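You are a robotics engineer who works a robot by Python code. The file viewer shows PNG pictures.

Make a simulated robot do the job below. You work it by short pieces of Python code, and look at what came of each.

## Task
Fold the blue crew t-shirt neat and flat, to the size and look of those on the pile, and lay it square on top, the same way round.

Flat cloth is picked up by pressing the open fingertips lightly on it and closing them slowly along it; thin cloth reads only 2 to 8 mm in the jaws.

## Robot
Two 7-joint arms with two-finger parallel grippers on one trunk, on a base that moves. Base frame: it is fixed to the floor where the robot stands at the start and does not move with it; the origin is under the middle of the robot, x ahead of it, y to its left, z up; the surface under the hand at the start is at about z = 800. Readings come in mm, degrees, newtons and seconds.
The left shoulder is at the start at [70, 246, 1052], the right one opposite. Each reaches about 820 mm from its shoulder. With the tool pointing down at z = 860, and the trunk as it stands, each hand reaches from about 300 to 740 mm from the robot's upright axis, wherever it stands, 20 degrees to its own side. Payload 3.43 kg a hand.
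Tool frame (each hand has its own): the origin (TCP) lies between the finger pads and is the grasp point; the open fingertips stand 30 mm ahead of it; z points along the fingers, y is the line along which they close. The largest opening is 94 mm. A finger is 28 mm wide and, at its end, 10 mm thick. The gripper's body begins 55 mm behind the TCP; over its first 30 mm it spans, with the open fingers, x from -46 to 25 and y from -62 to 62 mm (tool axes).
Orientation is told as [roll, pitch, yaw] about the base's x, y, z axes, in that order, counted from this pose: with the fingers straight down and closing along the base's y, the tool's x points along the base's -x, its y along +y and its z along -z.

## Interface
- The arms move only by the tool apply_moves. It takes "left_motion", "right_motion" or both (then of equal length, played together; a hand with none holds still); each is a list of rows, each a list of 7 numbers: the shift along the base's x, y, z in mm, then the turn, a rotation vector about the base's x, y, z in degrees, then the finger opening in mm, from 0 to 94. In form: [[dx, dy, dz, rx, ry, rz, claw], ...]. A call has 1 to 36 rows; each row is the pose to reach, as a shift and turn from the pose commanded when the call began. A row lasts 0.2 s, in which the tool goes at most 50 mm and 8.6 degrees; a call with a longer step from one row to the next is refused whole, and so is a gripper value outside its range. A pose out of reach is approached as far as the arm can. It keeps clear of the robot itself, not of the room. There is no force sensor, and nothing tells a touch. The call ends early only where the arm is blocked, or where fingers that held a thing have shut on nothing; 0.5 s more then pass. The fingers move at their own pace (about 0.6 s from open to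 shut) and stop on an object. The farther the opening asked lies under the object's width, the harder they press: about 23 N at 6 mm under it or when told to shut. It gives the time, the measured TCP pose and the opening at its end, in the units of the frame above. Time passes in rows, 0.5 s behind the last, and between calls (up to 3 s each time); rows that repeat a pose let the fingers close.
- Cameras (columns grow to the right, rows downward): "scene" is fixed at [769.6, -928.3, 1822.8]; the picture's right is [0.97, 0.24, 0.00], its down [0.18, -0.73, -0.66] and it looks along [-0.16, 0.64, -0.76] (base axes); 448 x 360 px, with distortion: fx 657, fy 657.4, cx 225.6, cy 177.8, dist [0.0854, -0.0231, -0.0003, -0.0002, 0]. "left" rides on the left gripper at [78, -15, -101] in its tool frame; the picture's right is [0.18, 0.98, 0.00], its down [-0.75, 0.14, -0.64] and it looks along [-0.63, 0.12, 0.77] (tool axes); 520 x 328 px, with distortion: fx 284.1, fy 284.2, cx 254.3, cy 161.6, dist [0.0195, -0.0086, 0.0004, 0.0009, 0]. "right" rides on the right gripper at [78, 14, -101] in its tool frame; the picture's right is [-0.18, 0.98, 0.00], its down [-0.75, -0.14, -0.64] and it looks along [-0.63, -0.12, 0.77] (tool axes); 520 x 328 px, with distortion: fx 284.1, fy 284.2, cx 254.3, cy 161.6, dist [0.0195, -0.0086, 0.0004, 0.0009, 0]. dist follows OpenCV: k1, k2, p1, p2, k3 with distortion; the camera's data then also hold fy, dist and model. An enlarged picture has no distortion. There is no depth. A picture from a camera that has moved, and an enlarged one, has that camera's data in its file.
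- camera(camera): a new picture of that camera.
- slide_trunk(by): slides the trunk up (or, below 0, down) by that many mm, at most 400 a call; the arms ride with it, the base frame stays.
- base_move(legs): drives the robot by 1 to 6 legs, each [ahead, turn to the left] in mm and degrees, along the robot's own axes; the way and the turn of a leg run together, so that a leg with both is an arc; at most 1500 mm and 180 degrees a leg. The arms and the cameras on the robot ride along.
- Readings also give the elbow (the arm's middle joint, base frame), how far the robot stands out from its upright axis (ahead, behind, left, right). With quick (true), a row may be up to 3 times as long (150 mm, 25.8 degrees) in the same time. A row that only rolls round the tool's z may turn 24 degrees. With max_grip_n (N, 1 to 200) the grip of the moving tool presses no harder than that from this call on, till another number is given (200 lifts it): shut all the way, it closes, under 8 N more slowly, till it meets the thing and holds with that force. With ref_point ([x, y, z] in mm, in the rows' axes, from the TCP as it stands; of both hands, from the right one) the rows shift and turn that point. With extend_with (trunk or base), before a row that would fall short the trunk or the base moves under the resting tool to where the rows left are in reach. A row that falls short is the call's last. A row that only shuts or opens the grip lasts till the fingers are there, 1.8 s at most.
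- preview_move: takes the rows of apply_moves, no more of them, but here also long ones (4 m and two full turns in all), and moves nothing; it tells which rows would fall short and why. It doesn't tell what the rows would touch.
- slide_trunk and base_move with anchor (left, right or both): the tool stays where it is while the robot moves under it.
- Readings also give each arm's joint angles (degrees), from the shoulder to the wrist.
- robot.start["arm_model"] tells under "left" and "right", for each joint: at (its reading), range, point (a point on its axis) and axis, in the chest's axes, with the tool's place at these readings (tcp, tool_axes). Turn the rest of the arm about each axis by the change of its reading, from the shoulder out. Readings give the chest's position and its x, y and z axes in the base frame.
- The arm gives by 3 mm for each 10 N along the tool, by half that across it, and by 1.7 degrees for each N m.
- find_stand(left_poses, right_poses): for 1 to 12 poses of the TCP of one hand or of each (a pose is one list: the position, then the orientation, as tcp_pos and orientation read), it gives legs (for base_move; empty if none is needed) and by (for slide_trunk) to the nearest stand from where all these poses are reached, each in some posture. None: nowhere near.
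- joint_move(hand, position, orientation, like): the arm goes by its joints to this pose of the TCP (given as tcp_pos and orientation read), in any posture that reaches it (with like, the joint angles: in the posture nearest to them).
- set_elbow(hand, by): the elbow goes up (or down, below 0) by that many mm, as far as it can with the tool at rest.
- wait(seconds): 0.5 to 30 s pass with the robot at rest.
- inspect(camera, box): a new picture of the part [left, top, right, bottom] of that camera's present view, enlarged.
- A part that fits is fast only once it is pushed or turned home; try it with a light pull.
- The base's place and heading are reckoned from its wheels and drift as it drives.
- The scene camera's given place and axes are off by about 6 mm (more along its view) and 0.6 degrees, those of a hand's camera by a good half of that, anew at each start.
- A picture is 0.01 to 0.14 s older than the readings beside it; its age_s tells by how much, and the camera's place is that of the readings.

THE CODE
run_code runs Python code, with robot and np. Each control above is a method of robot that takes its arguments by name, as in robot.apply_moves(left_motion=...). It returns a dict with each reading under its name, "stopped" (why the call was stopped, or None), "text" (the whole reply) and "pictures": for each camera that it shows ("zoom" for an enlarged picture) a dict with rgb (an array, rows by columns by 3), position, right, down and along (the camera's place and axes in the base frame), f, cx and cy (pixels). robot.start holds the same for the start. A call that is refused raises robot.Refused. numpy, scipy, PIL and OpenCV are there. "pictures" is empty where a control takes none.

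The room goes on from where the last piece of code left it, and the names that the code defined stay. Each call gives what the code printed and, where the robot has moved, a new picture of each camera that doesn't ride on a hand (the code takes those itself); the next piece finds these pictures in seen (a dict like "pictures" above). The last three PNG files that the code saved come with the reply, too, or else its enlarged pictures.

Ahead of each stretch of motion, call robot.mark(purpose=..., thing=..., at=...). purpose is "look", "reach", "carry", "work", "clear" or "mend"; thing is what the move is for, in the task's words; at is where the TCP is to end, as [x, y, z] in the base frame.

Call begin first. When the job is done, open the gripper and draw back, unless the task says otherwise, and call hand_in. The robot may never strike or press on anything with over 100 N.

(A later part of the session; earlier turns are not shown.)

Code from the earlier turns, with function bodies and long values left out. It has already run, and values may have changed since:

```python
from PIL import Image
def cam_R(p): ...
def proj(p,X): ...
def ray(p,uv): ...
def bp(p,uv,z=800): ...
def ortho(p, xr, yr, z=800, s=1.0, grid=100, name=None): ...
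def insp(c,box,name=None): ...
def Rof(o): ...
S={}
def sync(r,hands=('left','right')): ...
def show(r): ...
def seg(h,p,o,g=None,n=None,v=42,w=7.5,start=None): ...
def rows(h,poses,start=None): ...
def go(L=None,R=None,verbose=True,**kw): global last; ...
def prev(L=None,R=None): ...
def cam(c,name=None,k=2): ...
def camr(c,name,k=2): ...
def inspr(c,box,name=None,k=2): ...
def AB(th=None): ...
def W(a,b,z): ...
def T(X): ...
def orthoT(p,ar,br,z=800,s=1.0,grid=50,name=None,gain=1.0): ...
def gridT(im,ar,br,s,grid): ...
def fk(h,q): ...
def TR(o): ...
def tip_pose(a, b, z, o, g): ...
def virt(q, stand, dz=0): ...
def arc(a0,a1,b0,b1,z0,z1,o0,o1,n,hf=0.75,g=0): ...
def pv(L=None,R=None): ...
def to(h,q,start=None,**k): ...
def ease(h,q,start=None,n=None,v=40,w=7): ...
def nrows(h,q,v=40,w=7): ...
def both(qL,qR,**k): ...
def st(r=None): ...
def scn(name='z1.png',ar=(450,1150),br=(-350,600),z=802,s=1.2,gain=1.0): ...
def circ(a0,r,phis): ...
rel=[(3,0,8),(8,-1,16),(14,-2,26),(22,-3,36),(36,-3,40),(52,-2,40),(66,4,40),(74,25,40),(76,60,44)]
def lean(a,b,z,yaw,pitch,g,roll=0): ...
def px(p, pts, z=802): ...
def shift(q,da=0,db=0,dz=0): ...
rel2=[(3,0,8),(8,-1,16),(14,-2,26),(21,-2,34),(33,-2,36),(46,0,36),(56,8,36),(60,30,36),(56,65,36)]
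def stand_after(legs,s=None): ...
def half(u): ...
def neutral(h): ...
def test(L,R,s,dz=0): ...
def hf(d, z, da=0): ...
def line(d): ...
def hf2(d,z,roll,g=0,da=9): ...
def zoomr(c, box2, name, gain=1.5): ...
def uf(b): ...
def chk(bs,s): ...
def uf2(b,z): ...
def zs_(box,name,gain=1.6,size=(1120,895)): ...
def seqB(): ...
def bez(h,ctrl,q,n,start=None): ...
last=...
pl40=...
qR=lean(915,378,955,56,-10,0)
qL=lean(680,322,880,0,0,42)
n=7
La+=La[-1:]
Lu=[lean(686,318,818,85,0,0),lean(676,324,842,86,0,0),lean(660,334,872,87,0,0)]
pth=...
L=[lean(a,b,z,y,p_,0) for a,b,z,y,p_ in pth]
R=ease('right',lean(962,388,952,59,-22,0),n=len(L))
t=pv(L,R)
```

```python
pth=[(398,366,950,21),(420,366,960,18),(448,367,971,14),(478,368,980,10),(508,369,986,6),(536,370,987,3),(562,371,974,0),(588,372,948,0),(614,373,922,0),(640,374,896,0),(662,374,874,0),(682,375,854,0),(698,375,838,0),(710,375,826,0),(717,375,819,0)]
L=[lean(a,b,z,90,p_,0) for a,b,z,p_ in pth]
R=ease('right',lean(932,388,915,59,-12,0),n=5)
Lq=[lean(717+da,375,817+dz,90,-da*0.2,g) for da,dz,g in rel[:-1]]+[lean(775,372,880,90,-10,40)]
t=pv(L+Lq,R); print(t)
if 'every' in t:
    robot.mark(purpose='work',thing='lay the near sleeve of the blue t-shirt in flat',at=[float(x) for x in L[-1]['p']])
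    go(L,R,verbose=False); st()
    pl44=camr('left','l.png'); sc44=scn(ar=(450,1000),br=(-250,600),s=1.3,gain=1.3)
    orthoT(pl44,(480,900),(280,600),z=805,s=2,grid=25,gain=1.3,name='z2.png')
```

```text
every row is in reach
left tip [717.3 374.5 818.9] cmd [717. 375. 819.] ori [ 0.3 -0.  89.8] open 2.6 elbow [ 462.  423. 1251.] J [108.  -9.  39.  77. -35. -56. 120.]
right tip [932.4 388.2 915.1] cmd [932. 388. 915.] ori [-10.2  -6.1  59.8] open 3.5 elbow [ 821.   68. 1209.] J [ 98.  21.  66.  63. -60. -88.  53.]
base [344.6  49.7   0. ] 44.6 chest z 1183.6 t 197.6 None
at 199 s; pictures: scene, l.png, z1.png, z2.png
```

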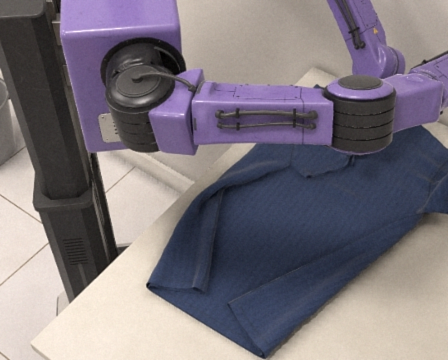

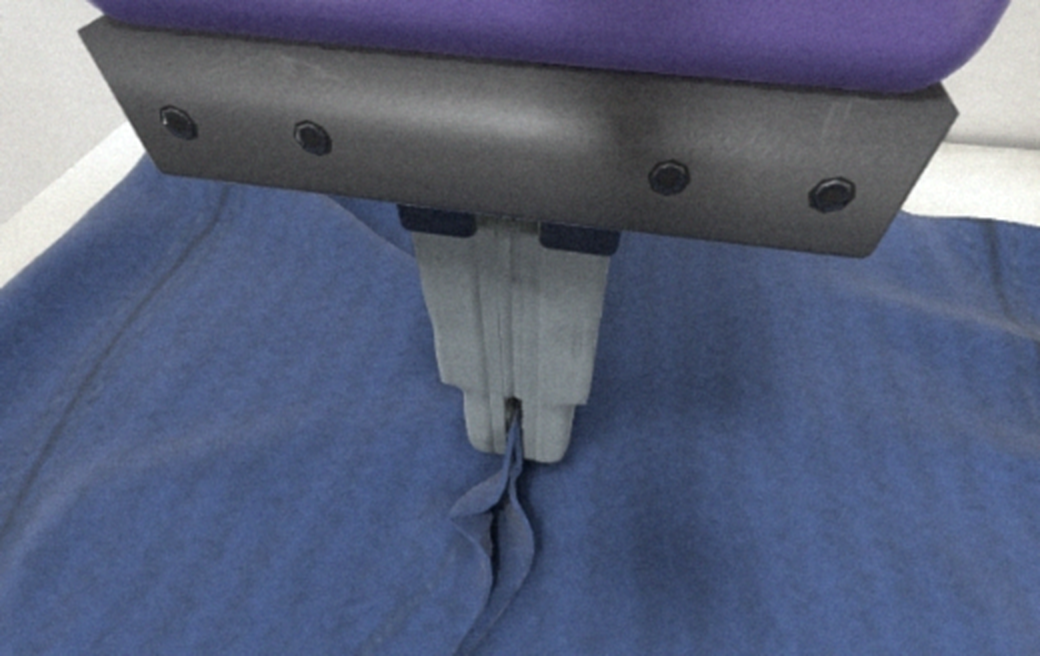

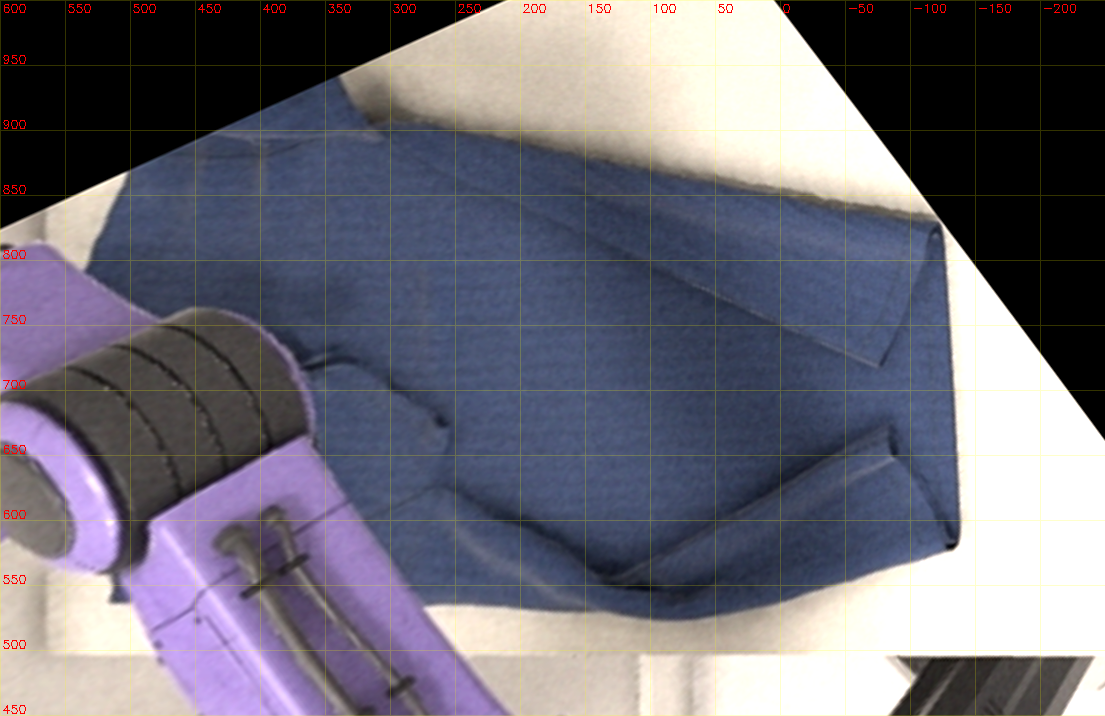

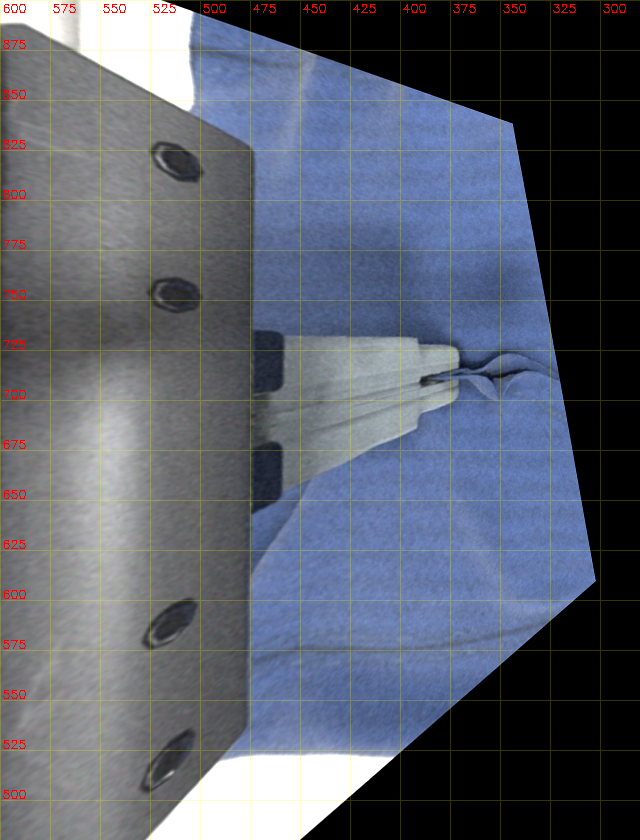

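```python
Lq=[lean(717+da,375,817+dz,90,-da*0.2,g) for da,dz,g in rel[:-1]]+[lean(770,372,875,90,-10,40)]
Lq+=ease('left',lean(420,340,975,80,14,40),start=Lq[-1],n=10)
pth=[(922,388,925,62,-10),(900,387,944,68,-8),(872,386,964,75,-5),(842,384,979,82,-2),(812,382,985,90,0),(784,380,971,96,0),(758,378,945,102,0),(732,377,919,107,0),(708,376,895,111,0),(686,375,873,115,0),(666,374,853,118,0),(650,374,837,120,0),(639,374,826,121,0),(634,374,821,121,0)]
R=[lean(a,b,z,y,p_,0) for a,b,z,y,p_ in pth]
Rq=[lean(634-da*0.9,374-da*0.3,820+dz,121,0,g) for da,dz,g in rel2]
Rfull=[S['right']]*(len(Lq)-4)+R
t=pv(Lq[::2]+[Lq[-1]]*10,[S['right']]*len(Lq[::2])+R[::2]+Rq[::3]); print(t)
if 'every' in t:
    robot.mark(purpose='clear',thing='near sleeve of the blue t-shirt',at=[float(x) for x in Lq[-1]['p']])
    go(Lq,None,verbose=False); st()
    pl45=cam('left')
    robot.mark(purpose='work',thing='lay the far sleeve of the blue t-shirt in flat',at=[float(x) for x in R[-1]['p']])
    go(None,R,verbose=False); st()
    pr45=camr('right','r.png'); pl45=camr('left','l.png'); sc45=scn(ar=(450,1000),br=(-250,600),s=1.3,gain=1.3)
```

```text
every row is in reach
left tip [419.8 339.5 974.6] cmd [420. 340. 975.] ori [13.8  2.4 80.1] open 39.7 elbow [ 252.  444. 1418.] J [154.  24.  39. 143. -27. -66. 123.]
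right tip [932.  388.3 915.4] cmd [932. 388. 915.] ori [-10.2  -6.2  59.8] open 3.5 elbow [ 821.   68. 1209.] J [ 98.  21.  66.  63. -60. -88.  53.]
base [344.6  49.7   0. ] 44.6 chest z 1183.1 t 203.3 None
left tip [418.9 339.9 975.4] cmd [420. 340. 975.] ori [13.8  2.4 80.1] open 39.7 elbow [ 250.  444. 1418.] J [154.  24.  39. 143. -27. -66. 123.]
right tip [634.1 374.3 821. ] cmd [634. 374. 821.] ori [-1.000e-01  1.000e-01  1.209e+02] open 3.5 elbow [ 797.  104. 1154.] J [ 86.  12.  71.  92. -71. -84.  30.]
base [344.6  49.7   0. ] 44.6 chest z 1183.0 t 206.6 None
at 207 s; pictures: scene, r.png, l.png, z1.png
```

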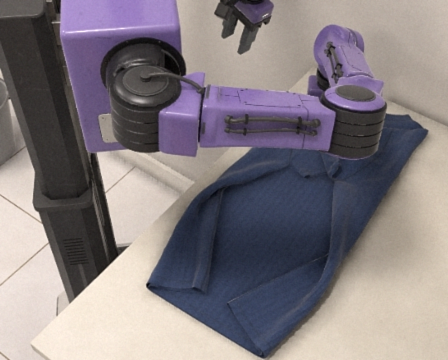

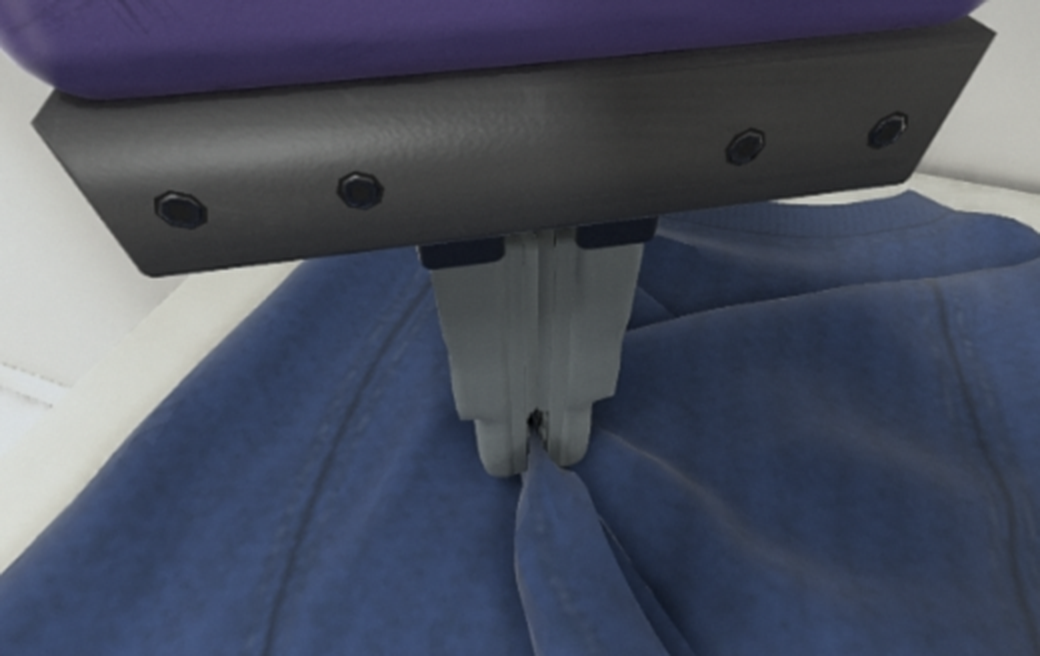

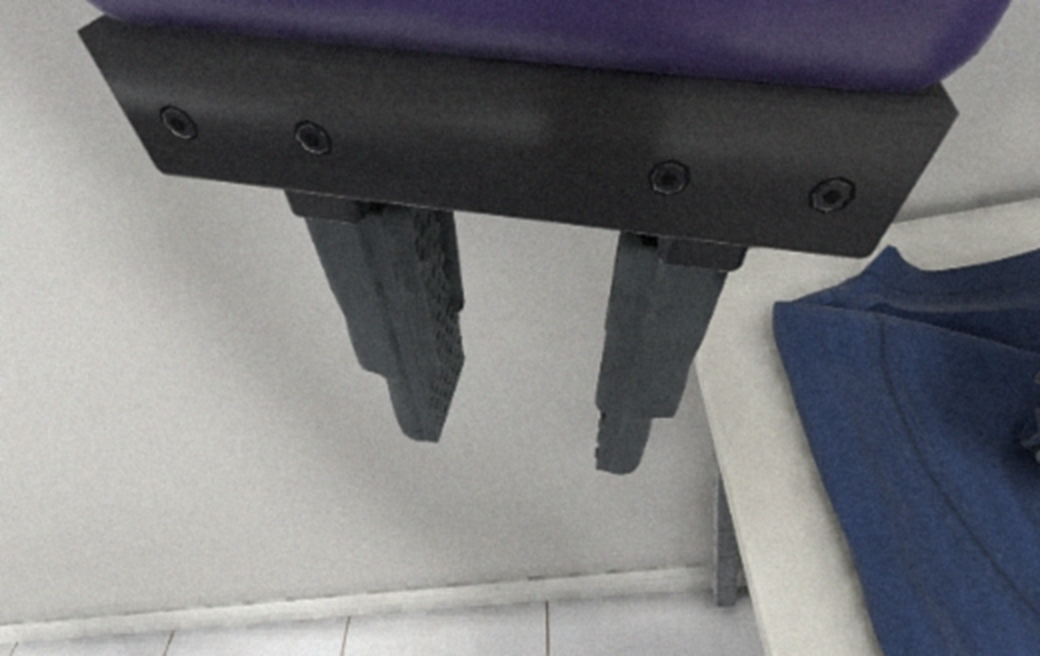

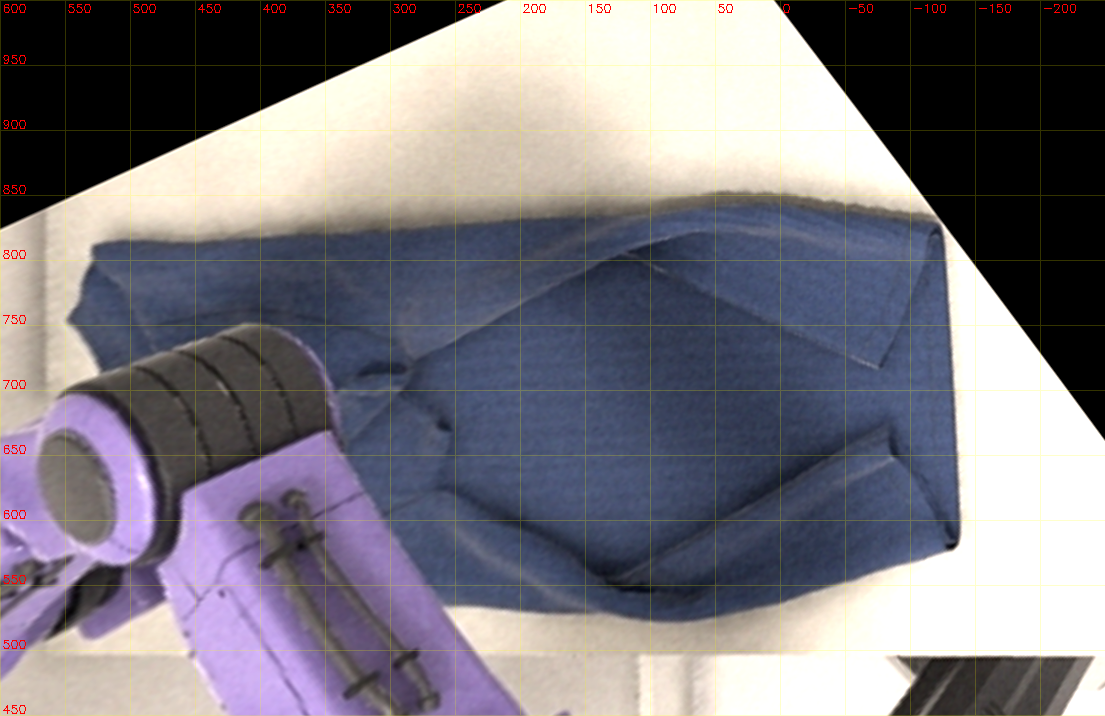

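```python
Rq=[lean(633,370,821,121,0,0)]+[lean(632-da*0.87,367-da*0.45,820+dz,121,0,g) for da,dz,g in rel2[:-1]]+[lean(590,335,885,115,0,38)]
legs=[[0,-46]]; s=stand_after(legs)
qR=virt(lean(660,-70,905,60,0,42),s); qL=virt(lean(640,290,915,70,0,40),s)
print(T(qR['p']),T(qL['p']))
R2=ease('right',qR,start=Rq[-1],n=8); L2=ease('left',qL,n=8)
t=pv([S['left']]*len(Rq)+L2,Rq+R2); print(t)
if 'every' in t:
    robot.mark(purpose='clear',thing='far sleeve of the blue t-shirt',at=[float(x) for x in Rq[-1]['p']])
    go(None,Rq,verbose=False); st()
    pr46=camr('right','r.png')
```

```text
[649.77815514 193.41638246 935.        ] [376.92265961 429.10659982 945.        ]
left hand would fall short: row 12, 13, 14, 15, 16, 17, 18 (row 12: joint 4 at its end (1 is at the shoulder); short by 12.0 mm and 4.0 degrees; the last pose is in reach
at 207 s; pictures: scene
```

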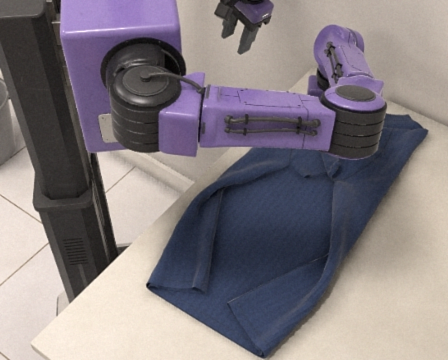

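```python
Rq=Rq[:-1]+[lean(592,335,880,112,0,38),lean(610,320,915,105,0,40)]
t=pv(None,Rq); print(t)
if 'every' in t:
    robot.mark(purpose='clear',thing='far sleeve of the blue t-shirt',at=[float(x) for x in Rq[-1]['p']])
    go(None,Rq,verbose=False); st()
    pr46=camr('right','r.png')
    robot.mark(purpose='mend',thing='reach for the skewed lower flaps of the blue t-shirt',at=[float(x) for x in W(670,-70,930)])
    r=robot.base_move(legs=[[-62,-44]]); last=r; sync(r); st()
    pl47=camr('left','l.png'); pr47=cam('right'); sc47=scn(ar=(450,1000),br=(-250,600),s=1.3,gain=1.3)
```

```text
every row is in reach
Traceback (most recent call last):
  File "code74", line 6, in <module>
    go(None,Rq,verbose=False); st()
    ~~^^^^^^^^^^^^^^^^^^^^^^^
  File "code4", line 36, in go
    r=robot.apply_moves(**a,**kw); last=r
Refused: row 10 steps farther than a row can; nothing moved
at 207 s; pictures: scene
```

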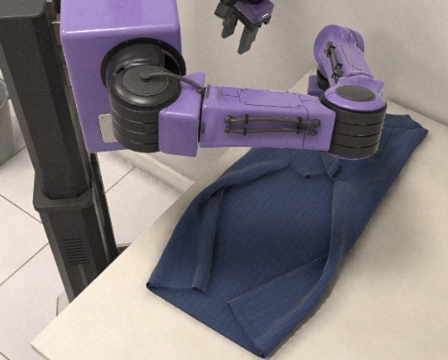

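```python
Rq=Rq[:-2]+[lean(590,335,880,115,0,38),lean(606,322,915,108,0,40)]
go(None,Rq,verbose=False); st()
pr46=camr('right','r.png')
robot.mark(purpose='mend',thing='reach for the skewed lower flaps of the blue t-shirt',at=[float(x) for x in W(670,-70,930)])
r=robot.base_move(legs=[[-62,-44]]); last=r; sync(r); st()
pl47=camr('left','l.png'); pr47=cam('right'); sc47=scn(ar=(450,1000),br=(-250,600),s=1.3,gain=1.3)
```

```text
left tip [419.2 339.9 975.3] cmd [420. 340. 975.] ori [13.8  2.4 80.1] open 39.7 elbow [ 251.  445. 1419.] J [154.  24.  39. 143. -27. -66. 123.]
right tip [606.1 322.  915. ] cmd [606. 322. 915.] ori [-1.000e-01 -2.000e-01  1.081e+02] open 39.7 elbow [ 816.   74. 1221.] J [ 99.  19.  74. 112. -61. -89.  54.]
base [344.6  49.7   0. ] 44.6 chest z 1183.6 t 209.7 None
left tip [543.1 186.5 974.8] cmd [543.1 186.5 974.8] ori [13.8  2.4 36.9] open 39.7 elbow [ 492.  377. 1419.] J [154.  24.  39. 143. -27. -66. 123.]
right tip [666.   45.9 914.9] cmd [666.   45.9 914.9] ori [ 0.   0.  64.9] open 39.7 elbow [ 648. -279. 1221.] J [ 99.  19.  74. 112. -60. -89.  54.]
base [291.5  26.3   0. ] 1.6 chest z 1183.5 t 212.3 None
at 212 s; pictures: scene, r.png, l.png, z1.png
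```

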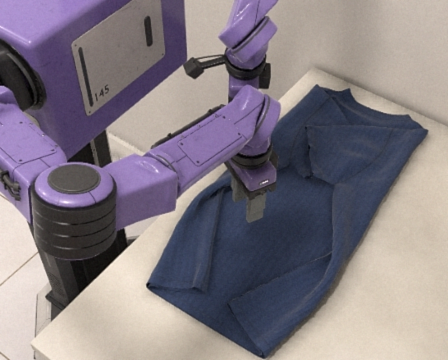

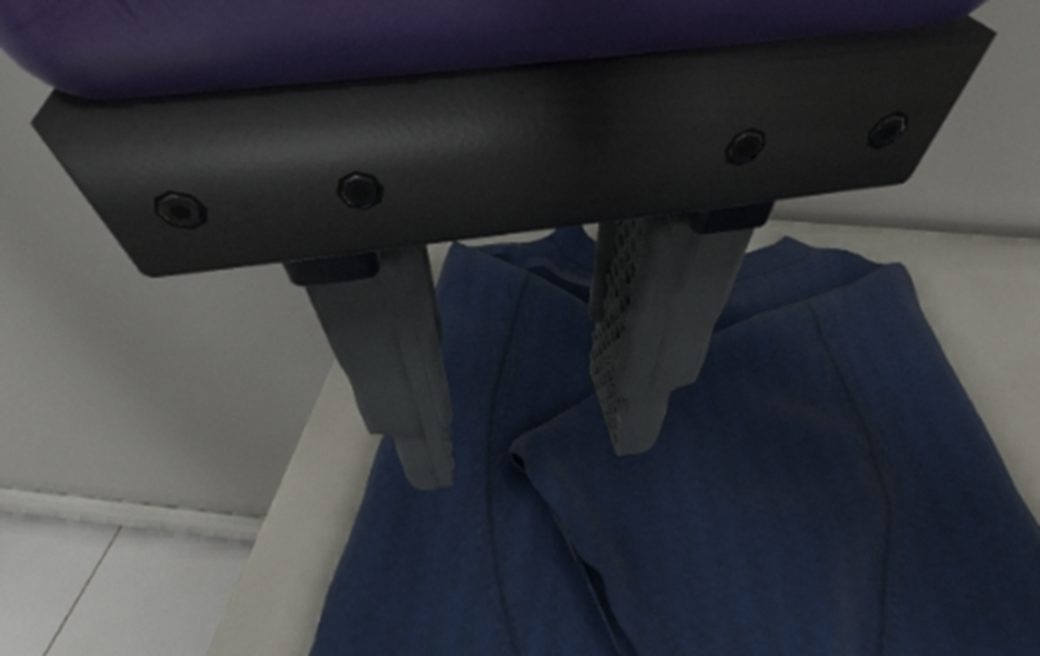

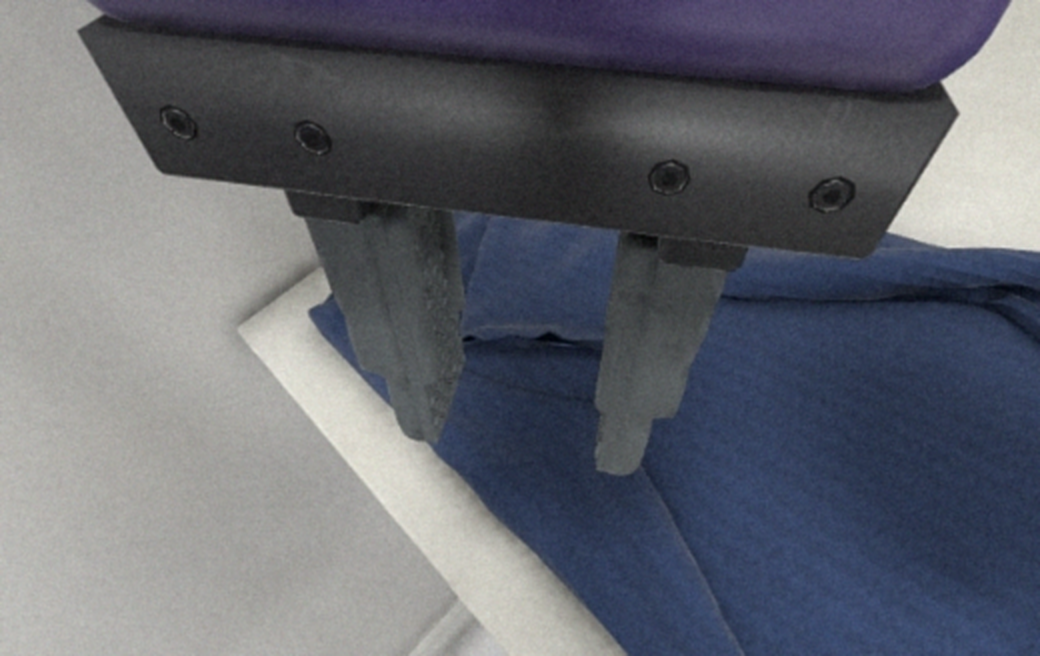

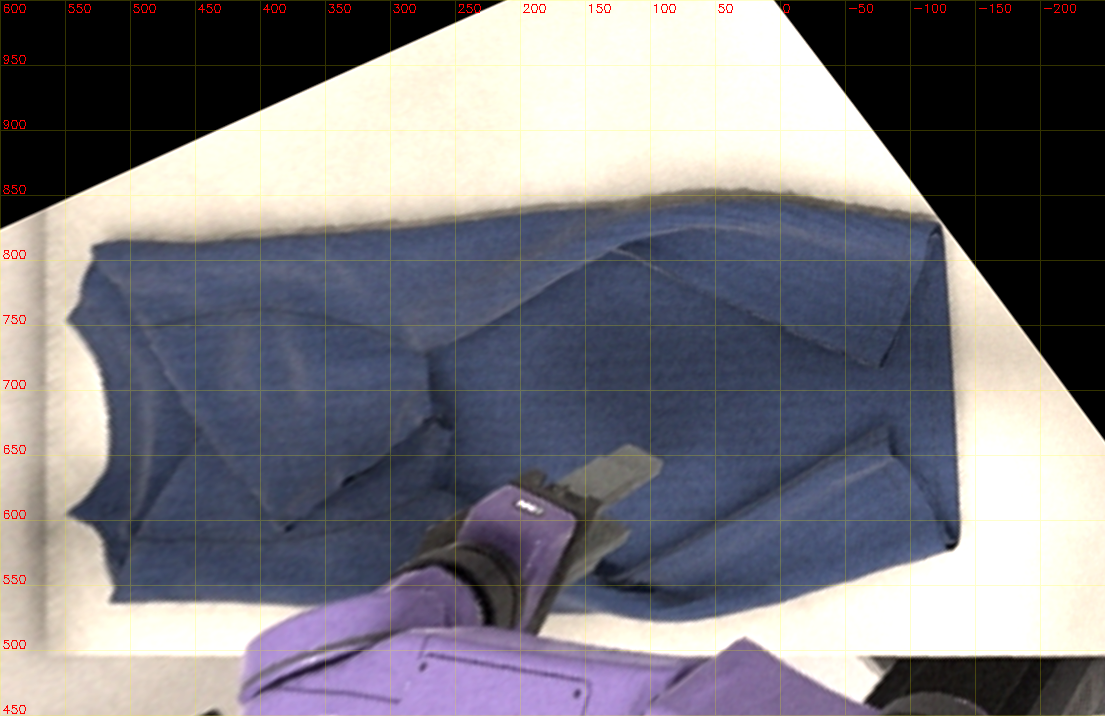

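```python
qL=lean(668,284,835,90,0,94); qR=lean(655,-82,870,116,0,40)
L,R=both(qL,qR,w=7.2)
L+=[lean(668,284,815,90,0,94),lean(668,284,803.8,90,0,94)]
t=pv(L,R); print(len(L),t)
if 'every' in t:
    go(L,R,verbose=False); st()
    pl48=camr('left','l.png'); pr48=camr('right','r.png')
    orthoT(pr48,(540,850),(-150,100),z=806,s=2.6,grid=10,gain=2.2,name='z1.png')
```

```text
10 every row is in reach
left tip [667.6 283.3 804.7] cmd [668.  284.  803.8] ori [-0.1 -0.3 90.1] open 93.7 elbow [ 586.  345. 1344.] J [130.  13.   6. 123. -58. -17. 148.]
right tip [654.1 -82.4 870.3] cmd [655. -82. 870.] ori [-1.000e-01  0.000e+00  1.161e+02] open 39.7 elbow [ 591. -402. 1172.] J [ 89.  46.  73. 128. -74. -92.  -5.]
base [291.4  26.2   0. ] 1.6 chest z 1183.4 t 214.9 None
at 215 s; pictures: scene, l.png, r.png, z1.png
```

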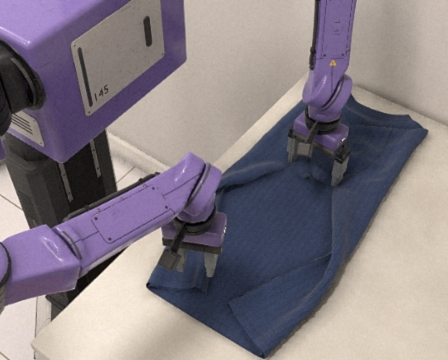

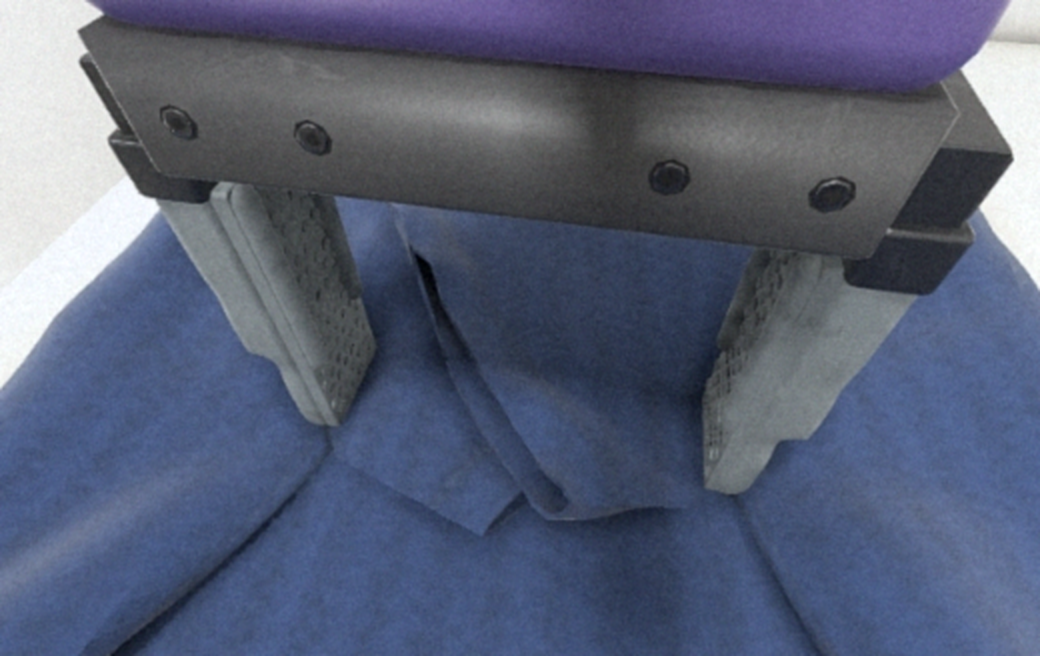

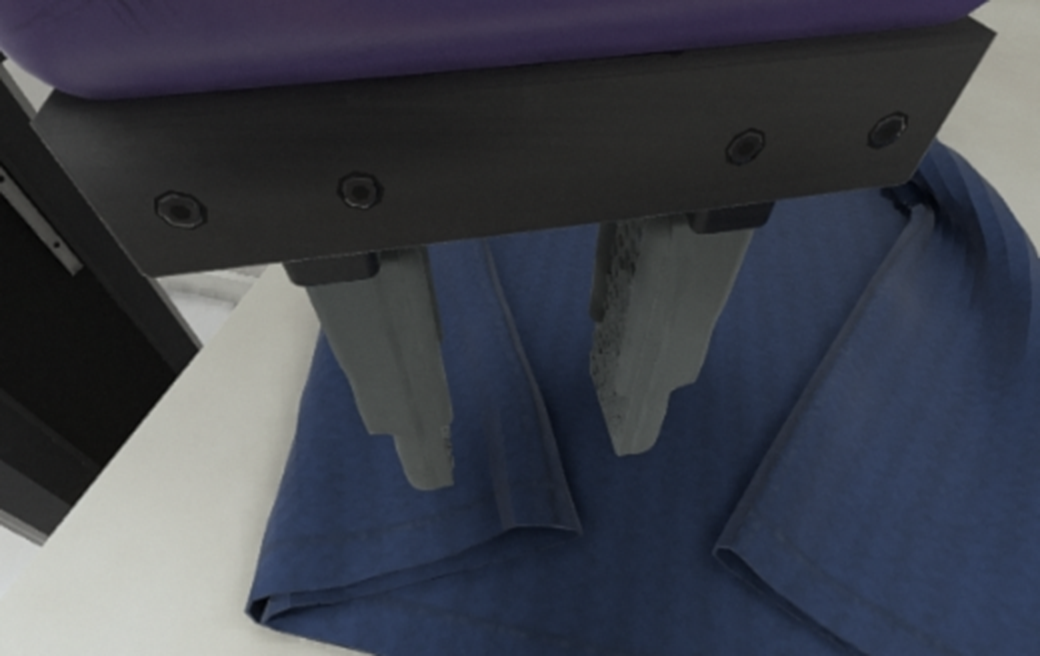

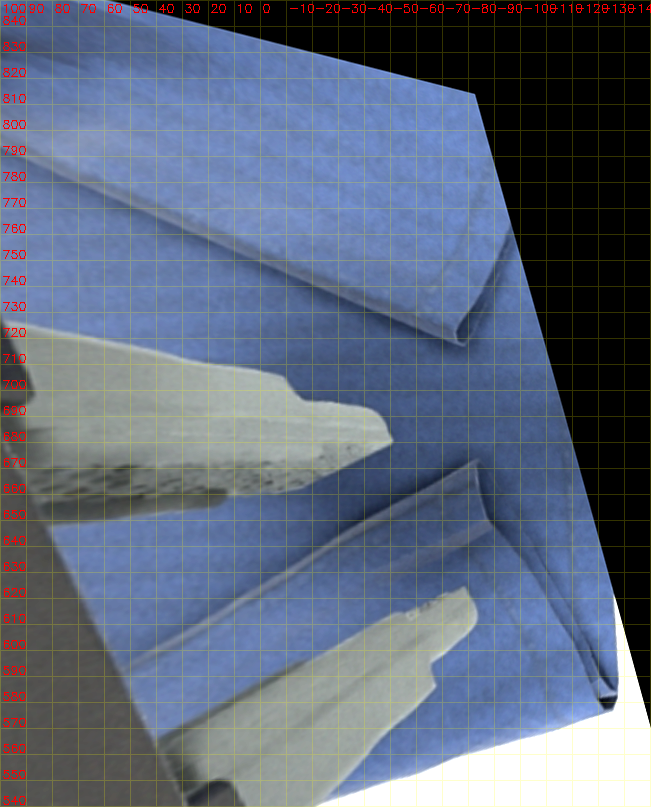

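```python
print(px(pl48,[[330,445],[735,500]],805))
Ra=[lean(654,-72,838,120,0,42),lean(654,-67.5,815,120,0,42),lean(654,-67.5,805,120,0,42)]
n=6
Ra+=[lean(654-16*i/n,-67.5-9.5*i/n,805,120,0,42*(1-i/n)) for i in range(1,n+1)]; Ra+=Ra[-1:]
Ru=[lean(636,-79,816,118,0,0),lean(630,-87,832,112,0,0),lean(623,-98,845,105,0,0),lean(618,-109,848,98,0,0),lean(618,-116,843,93,0,0)]
t=pv(None,Ra+Ru); print(t)
if 'every' in t:
    robot.mark(purpose='mend',thing='pull the near lower flap of the blue t-shirt straight',at=[float(x) for x in W(632,-112,845)])
    go(None,Ra,verbose=False); st()
    if last['right_opening']>1.5:
        go(None,Ru,verbose=False); st()
    pr49=camr('right','r.png'); sc49=scn(ar=(450,1000),br=(-250,600),s=1.3,gain=1.3)
```

```text
[[618.7 266.9 805. ]
 [720.2 271.1 805. ]]
every row is in reach
left tip [667.7 283.3 804.6] cmd [668.  284.  803.8] ori [-0.1 -0.3 90.1] open 93.7 elbow [ 587.  345. 1344.] J [130.  13.   6. 123. -58. -17. 148.]
right tip [637.6 -77.4 805.7] cmd [638. -77. 805.] ori [1.000e-01 0.000e+00 1.199e+02] open 4.9 elbow [ 596. -390. 1139.] J [ 81.  44.  69. 125. -86. -86.  -8.]
base [291.5  26.3   0. ] 1.6 chest z 1184.4 t 217.1 None
left tip [667.7 283.2 804.6] cmd [668.  284.  803.8] ori [-0.1 -0.3 90.1] open 93.7 elbow [ 586.  345. 1344.] J [130.  13.   6. 123. -58. -17. 148.]
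right tip [ 617.5 -116.4  843.3] cmd [ 618. -116.  843.] ori [ 0.1  0.1 93. ] open 2.9 elbow [ 562. -432. 1164.] J [ 87.  54.  68. 135. -83. -88.  18.]
base [291.5  26.3   0. ] 1.6 chest z 1183.7 t 218.9 None
at 219 s; pictures: scene, r.png, z1.png
```

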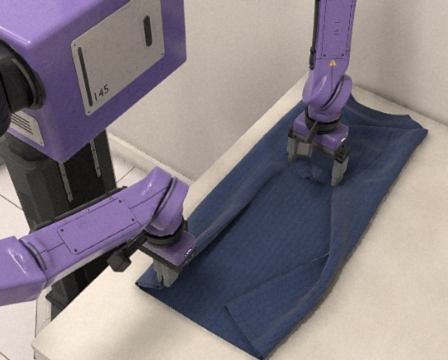

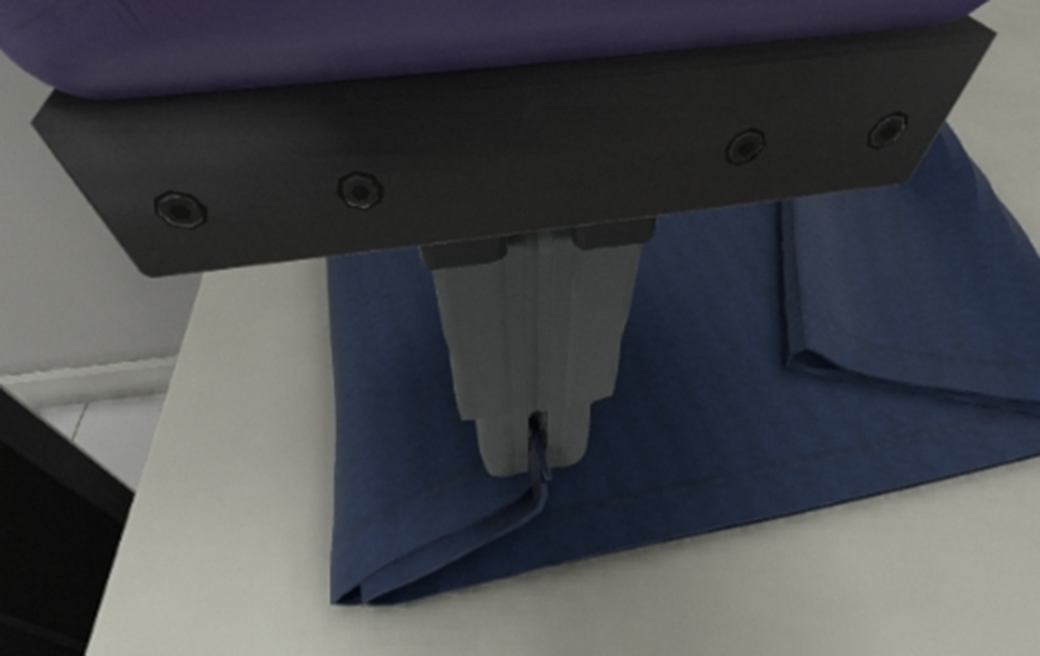

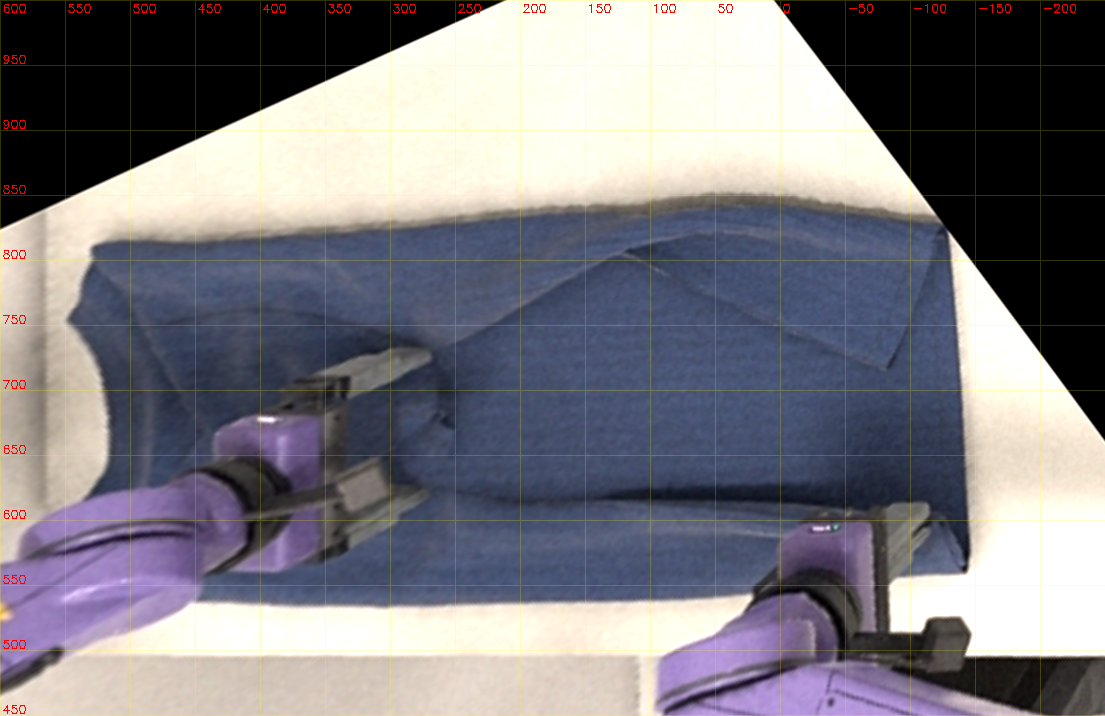

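```python
Rd=[lean(626,-118,838,91,0,0),lean(636,-119,828,90,0,0),lean(644,-119,817,90,0,0),lean(646,-119,812,90,0,0)]
Rq=[lean(646+da,-119,811+dz,90,0,g) for da,dz,g in [(3,0,8),(8,-1,16),(14,-1,26),(22,-1,32),(34,-1,32),(46,2,32),(54,14,34)]]
Rq+=[lean(708,-108,850,83,0,38),lean(720,-92,866,76,0,42),lean(728,-80,870,69,0,42)]
t=pv(None,Rd+Rq); print(t)
if 'every' in t:
    go(None,Rd+Rq,verbose=False); st()
    pr50=camr('right','r.png'); sc50=scn(ar=(450,1000),br=(-250,600),s=1.3,gain=1.3,name='z2.png')
    orthoT(pr50,(540,870),(-160,100),z=806,s=2.6,grid=10,gain=2.2,name='z1.png')
```

```text
every row is in reach
left tip [667.6 283.2 804.6] cmd [668.  284.  803.8] ori [-0.1 -0.3 90.1] open 93.7 elbow [ 586.  345. 1344.] J [130.  13.   6. 123. -58. -17. 148.]
right tip [727.3 -79.9 870.5] cmd [728. -80. 870.] ori [ 0.1  0.  68.8] open 42.3 elbow [ 608. -381. 1180.] J [ 92.  41.  73. 113. -69. -89.  31.]
base [291.4  26.2   0. ] 1.6 chest z 1183.0 t 222.3 None
at 222 s; pictures: scene, r.png, z2.png, z1.png
```

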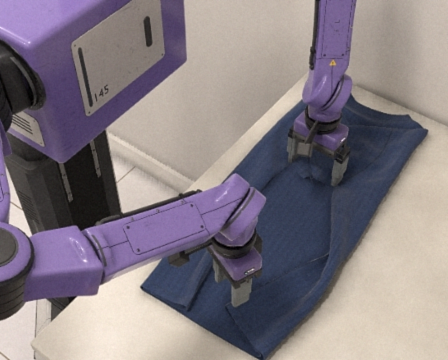

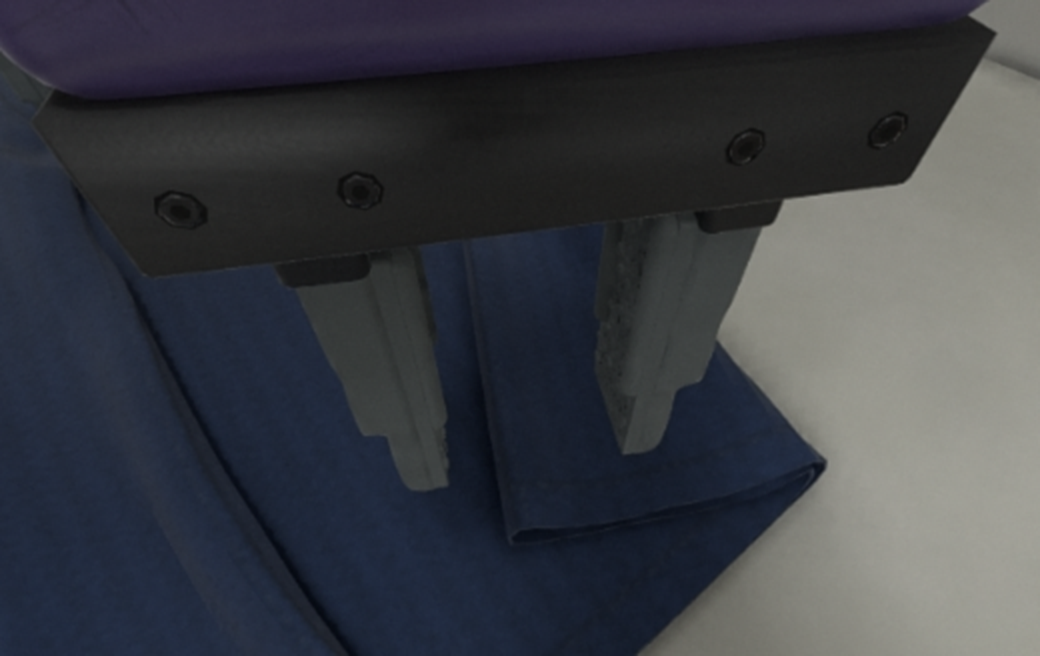

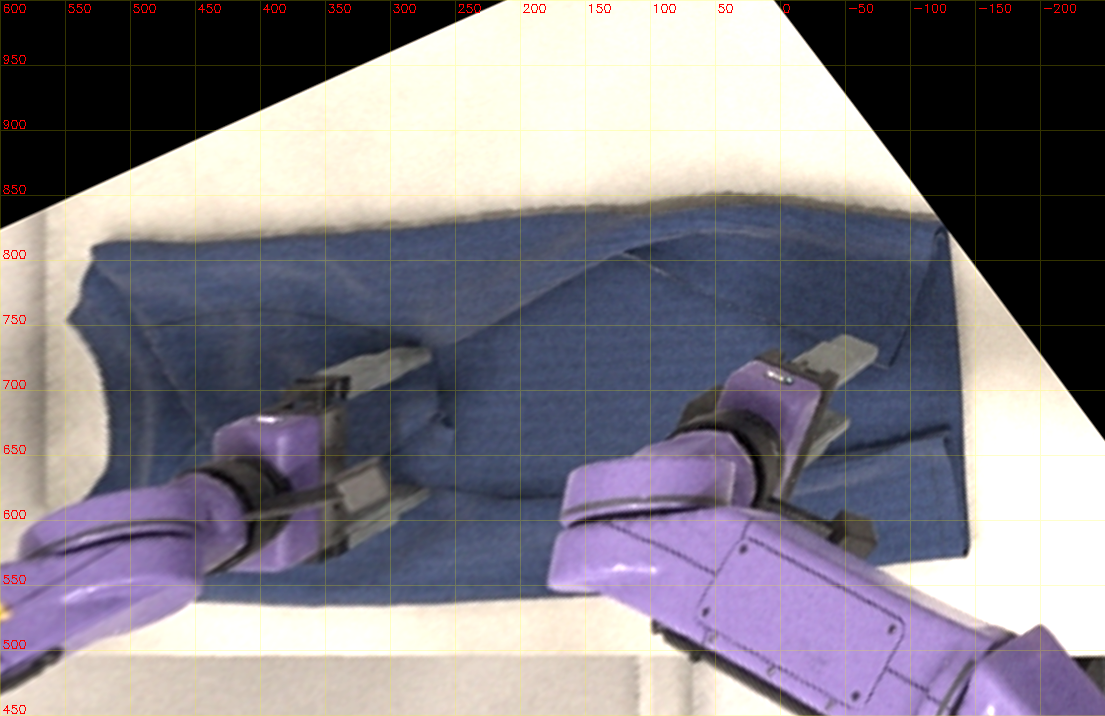

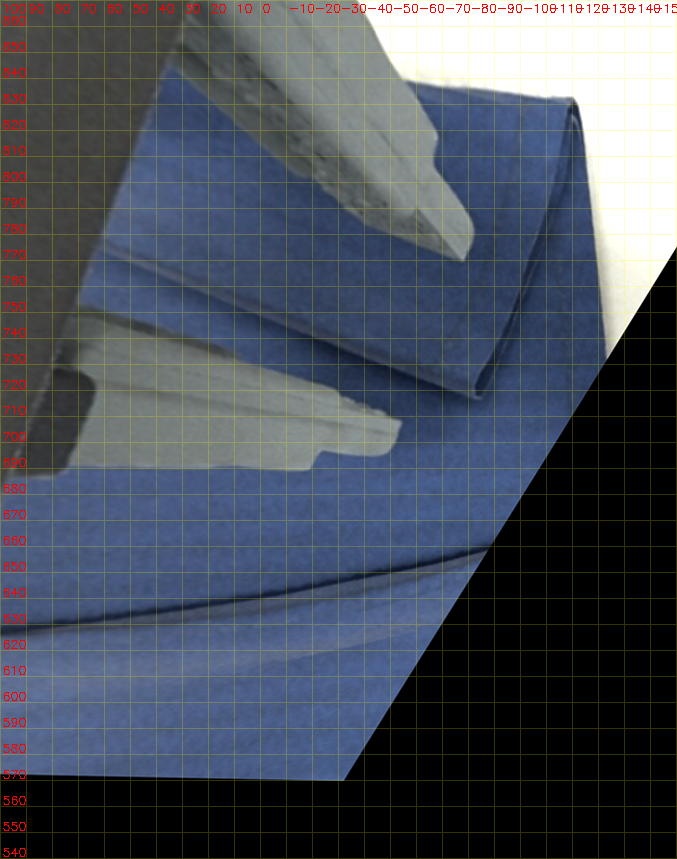

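```python
Ra=[lean(732,-75,838,67.5,0,42),lean(733.6,-72,815,67.5,0,42),lean(733.6,-72,805,67.5,0,42)]
n=6
Ra+=[lean(733.6+17.5*i/n,-72-7.3*i/n,805,67.5,0,42*(1-i/n)) for i in range(1,n+1)]; Ra+=Ra[-1:]
Ru=[lean(754,-81,816,69,0,0),lean(762,-88,832,75,0,0),lean(773,-98,845,82,0,0),lean(782,-108,849,88,0,0),lean(782,-114,843,92,0,0)]
t=pv(None,Ra+Ru); print(t)
if 'every' in t:
    robot.mark(purpose='mend',thing='pull the far lower flap of the blue t-shirt straight',at=[float(x) for x in W(758,-112,843)])
    go(None,Ra,verbose=False); st()
    if last['right_opening']>1.5:
        go(None,Ru,verbose=False); st()
    pr51=camr('right','r.png'); sc51=scn(ar=(450,1000),br=(-250,600),s=1.3,gain=1.3)
```

```text
every row is in reach
left tip [667.6 283.3 804.6] cmd [668.  284.  803.8] ori [-0.1 -0.3 90.1] open 93.7 elbow [ 586.  345. 1344.] J [130.  13.   6. 123. -58. -17. 148.]
right tip [750.7 -79.5 805.4] cmd [751.1 -79.3 805. ] ori [ 0.1 -0.  67.5] open 3.8 elbow [ 617. -362. 1148.] J [ 84.  37.  71. 103. -76. -82.  26.]
base [291.4  26.2   0. ] 1.6 chest z 1182.9 t 224.6 None
left tip [667.7 283.2 804.6] cmd [668.  284.  803.8] ori [-0.1 -0.3 90.1] open 93.7 elbow [ 586.  345. 1344.] J [130.  13.   6. 123. -58. -17. 148.]
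right tip [ 781.6 -114.1  843.3] cmd [ 782. -114.  843.] ori [-0.2  0.  92. ] open 3.8 elbow [ 606. -383. 1162.] J [ 87.  42.  75. 101. -71. -87.  -4.]
base [291.4  26.2   0. ] 1.6 chest z 1183.2 t 226.2 None
at 226 s; pictures: scene, r.png, z1.png
```

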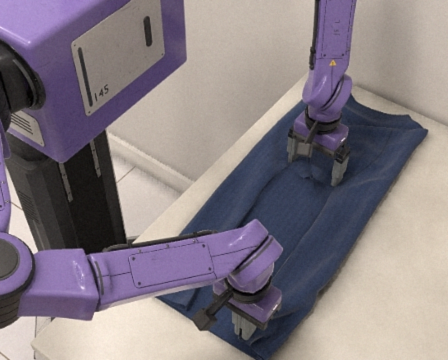

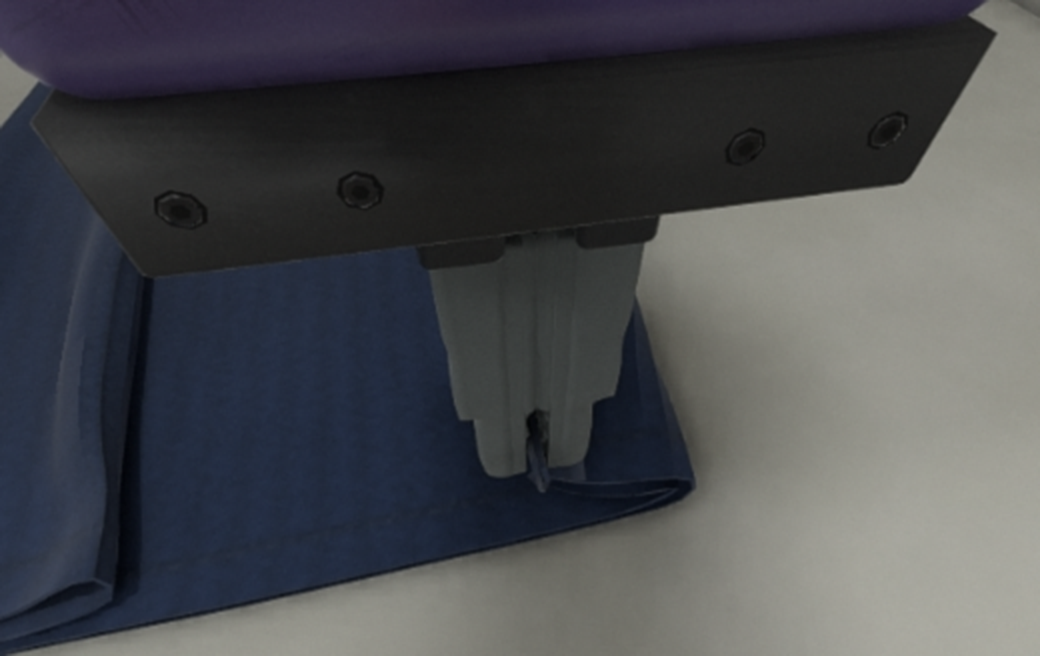

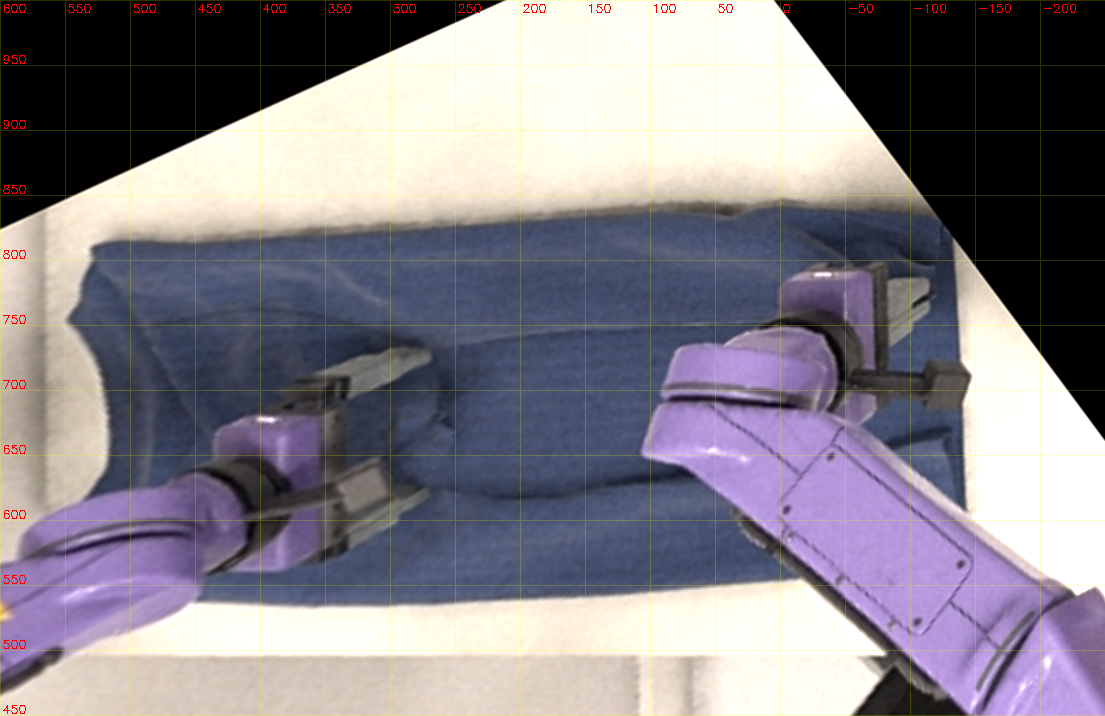

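```python
Rd=[lean(774,-117,838,92,0,0),lean(764,-118,828,92,0,0),lean(755,-118,817,92,0,0),lean(752,-118,812,92,0,0)]
Rq=[lean(752-da,-118,811+dz,92,0,g) for da,dz,g in [(3,0,8),(8,-1,16),(14,-1,26),(21,0,30),(31,1,30),(40,6,30),(44,20,32)]]
Rq+=[lean(700,-118,860,86,0,36)]
Lq=[S['left']]*(len(Rd+Rq)-2)+[lean(668,284,820,90,0,94),lean(670,278,850,86,0,90)]
qR=lean(592,-108,890,0,0,36); qL=lean(815,-60,900,0,0,36)
t=pv(Lq,Rd+Rq); print(t)
if 'every' in t:
    robot.mark(purpose='clear',thing='lower flaps of the blue t-shirt',at=[float(x) for x in Rq[-1]['p']])
    go(Lq,Rd+Rq,verbose=False); st()
    pr52=camr('right','r.png'); sc52=scn(ar=(450,1000),br=(-250,600),s=1.3,gain=1.3)
```

```text
every row is in reach
left tip [669.5 277.9 850.2] cmd [670. 278. 850.] ori [-0.  -0.3 86. ] open 89.6 elbow [ 554.  371. 1372.] J [139.  19.   8. 127. -53. -27. 142.]
right tip [ 699.6 -118.3  859.8] cmd [ 700. -118.  860.] ori [ 0.1 -0.1 86. ] open 36.2 elbow [ 577. -418. 1172.] J [ 89.  51.  73. 121. -74. -89.  13.]
base [291.4  26.2   0. ] 1.6 chest z 1183.9 t 230.0 None
at 230 s; pictures: scene, r.png, z1.png
```

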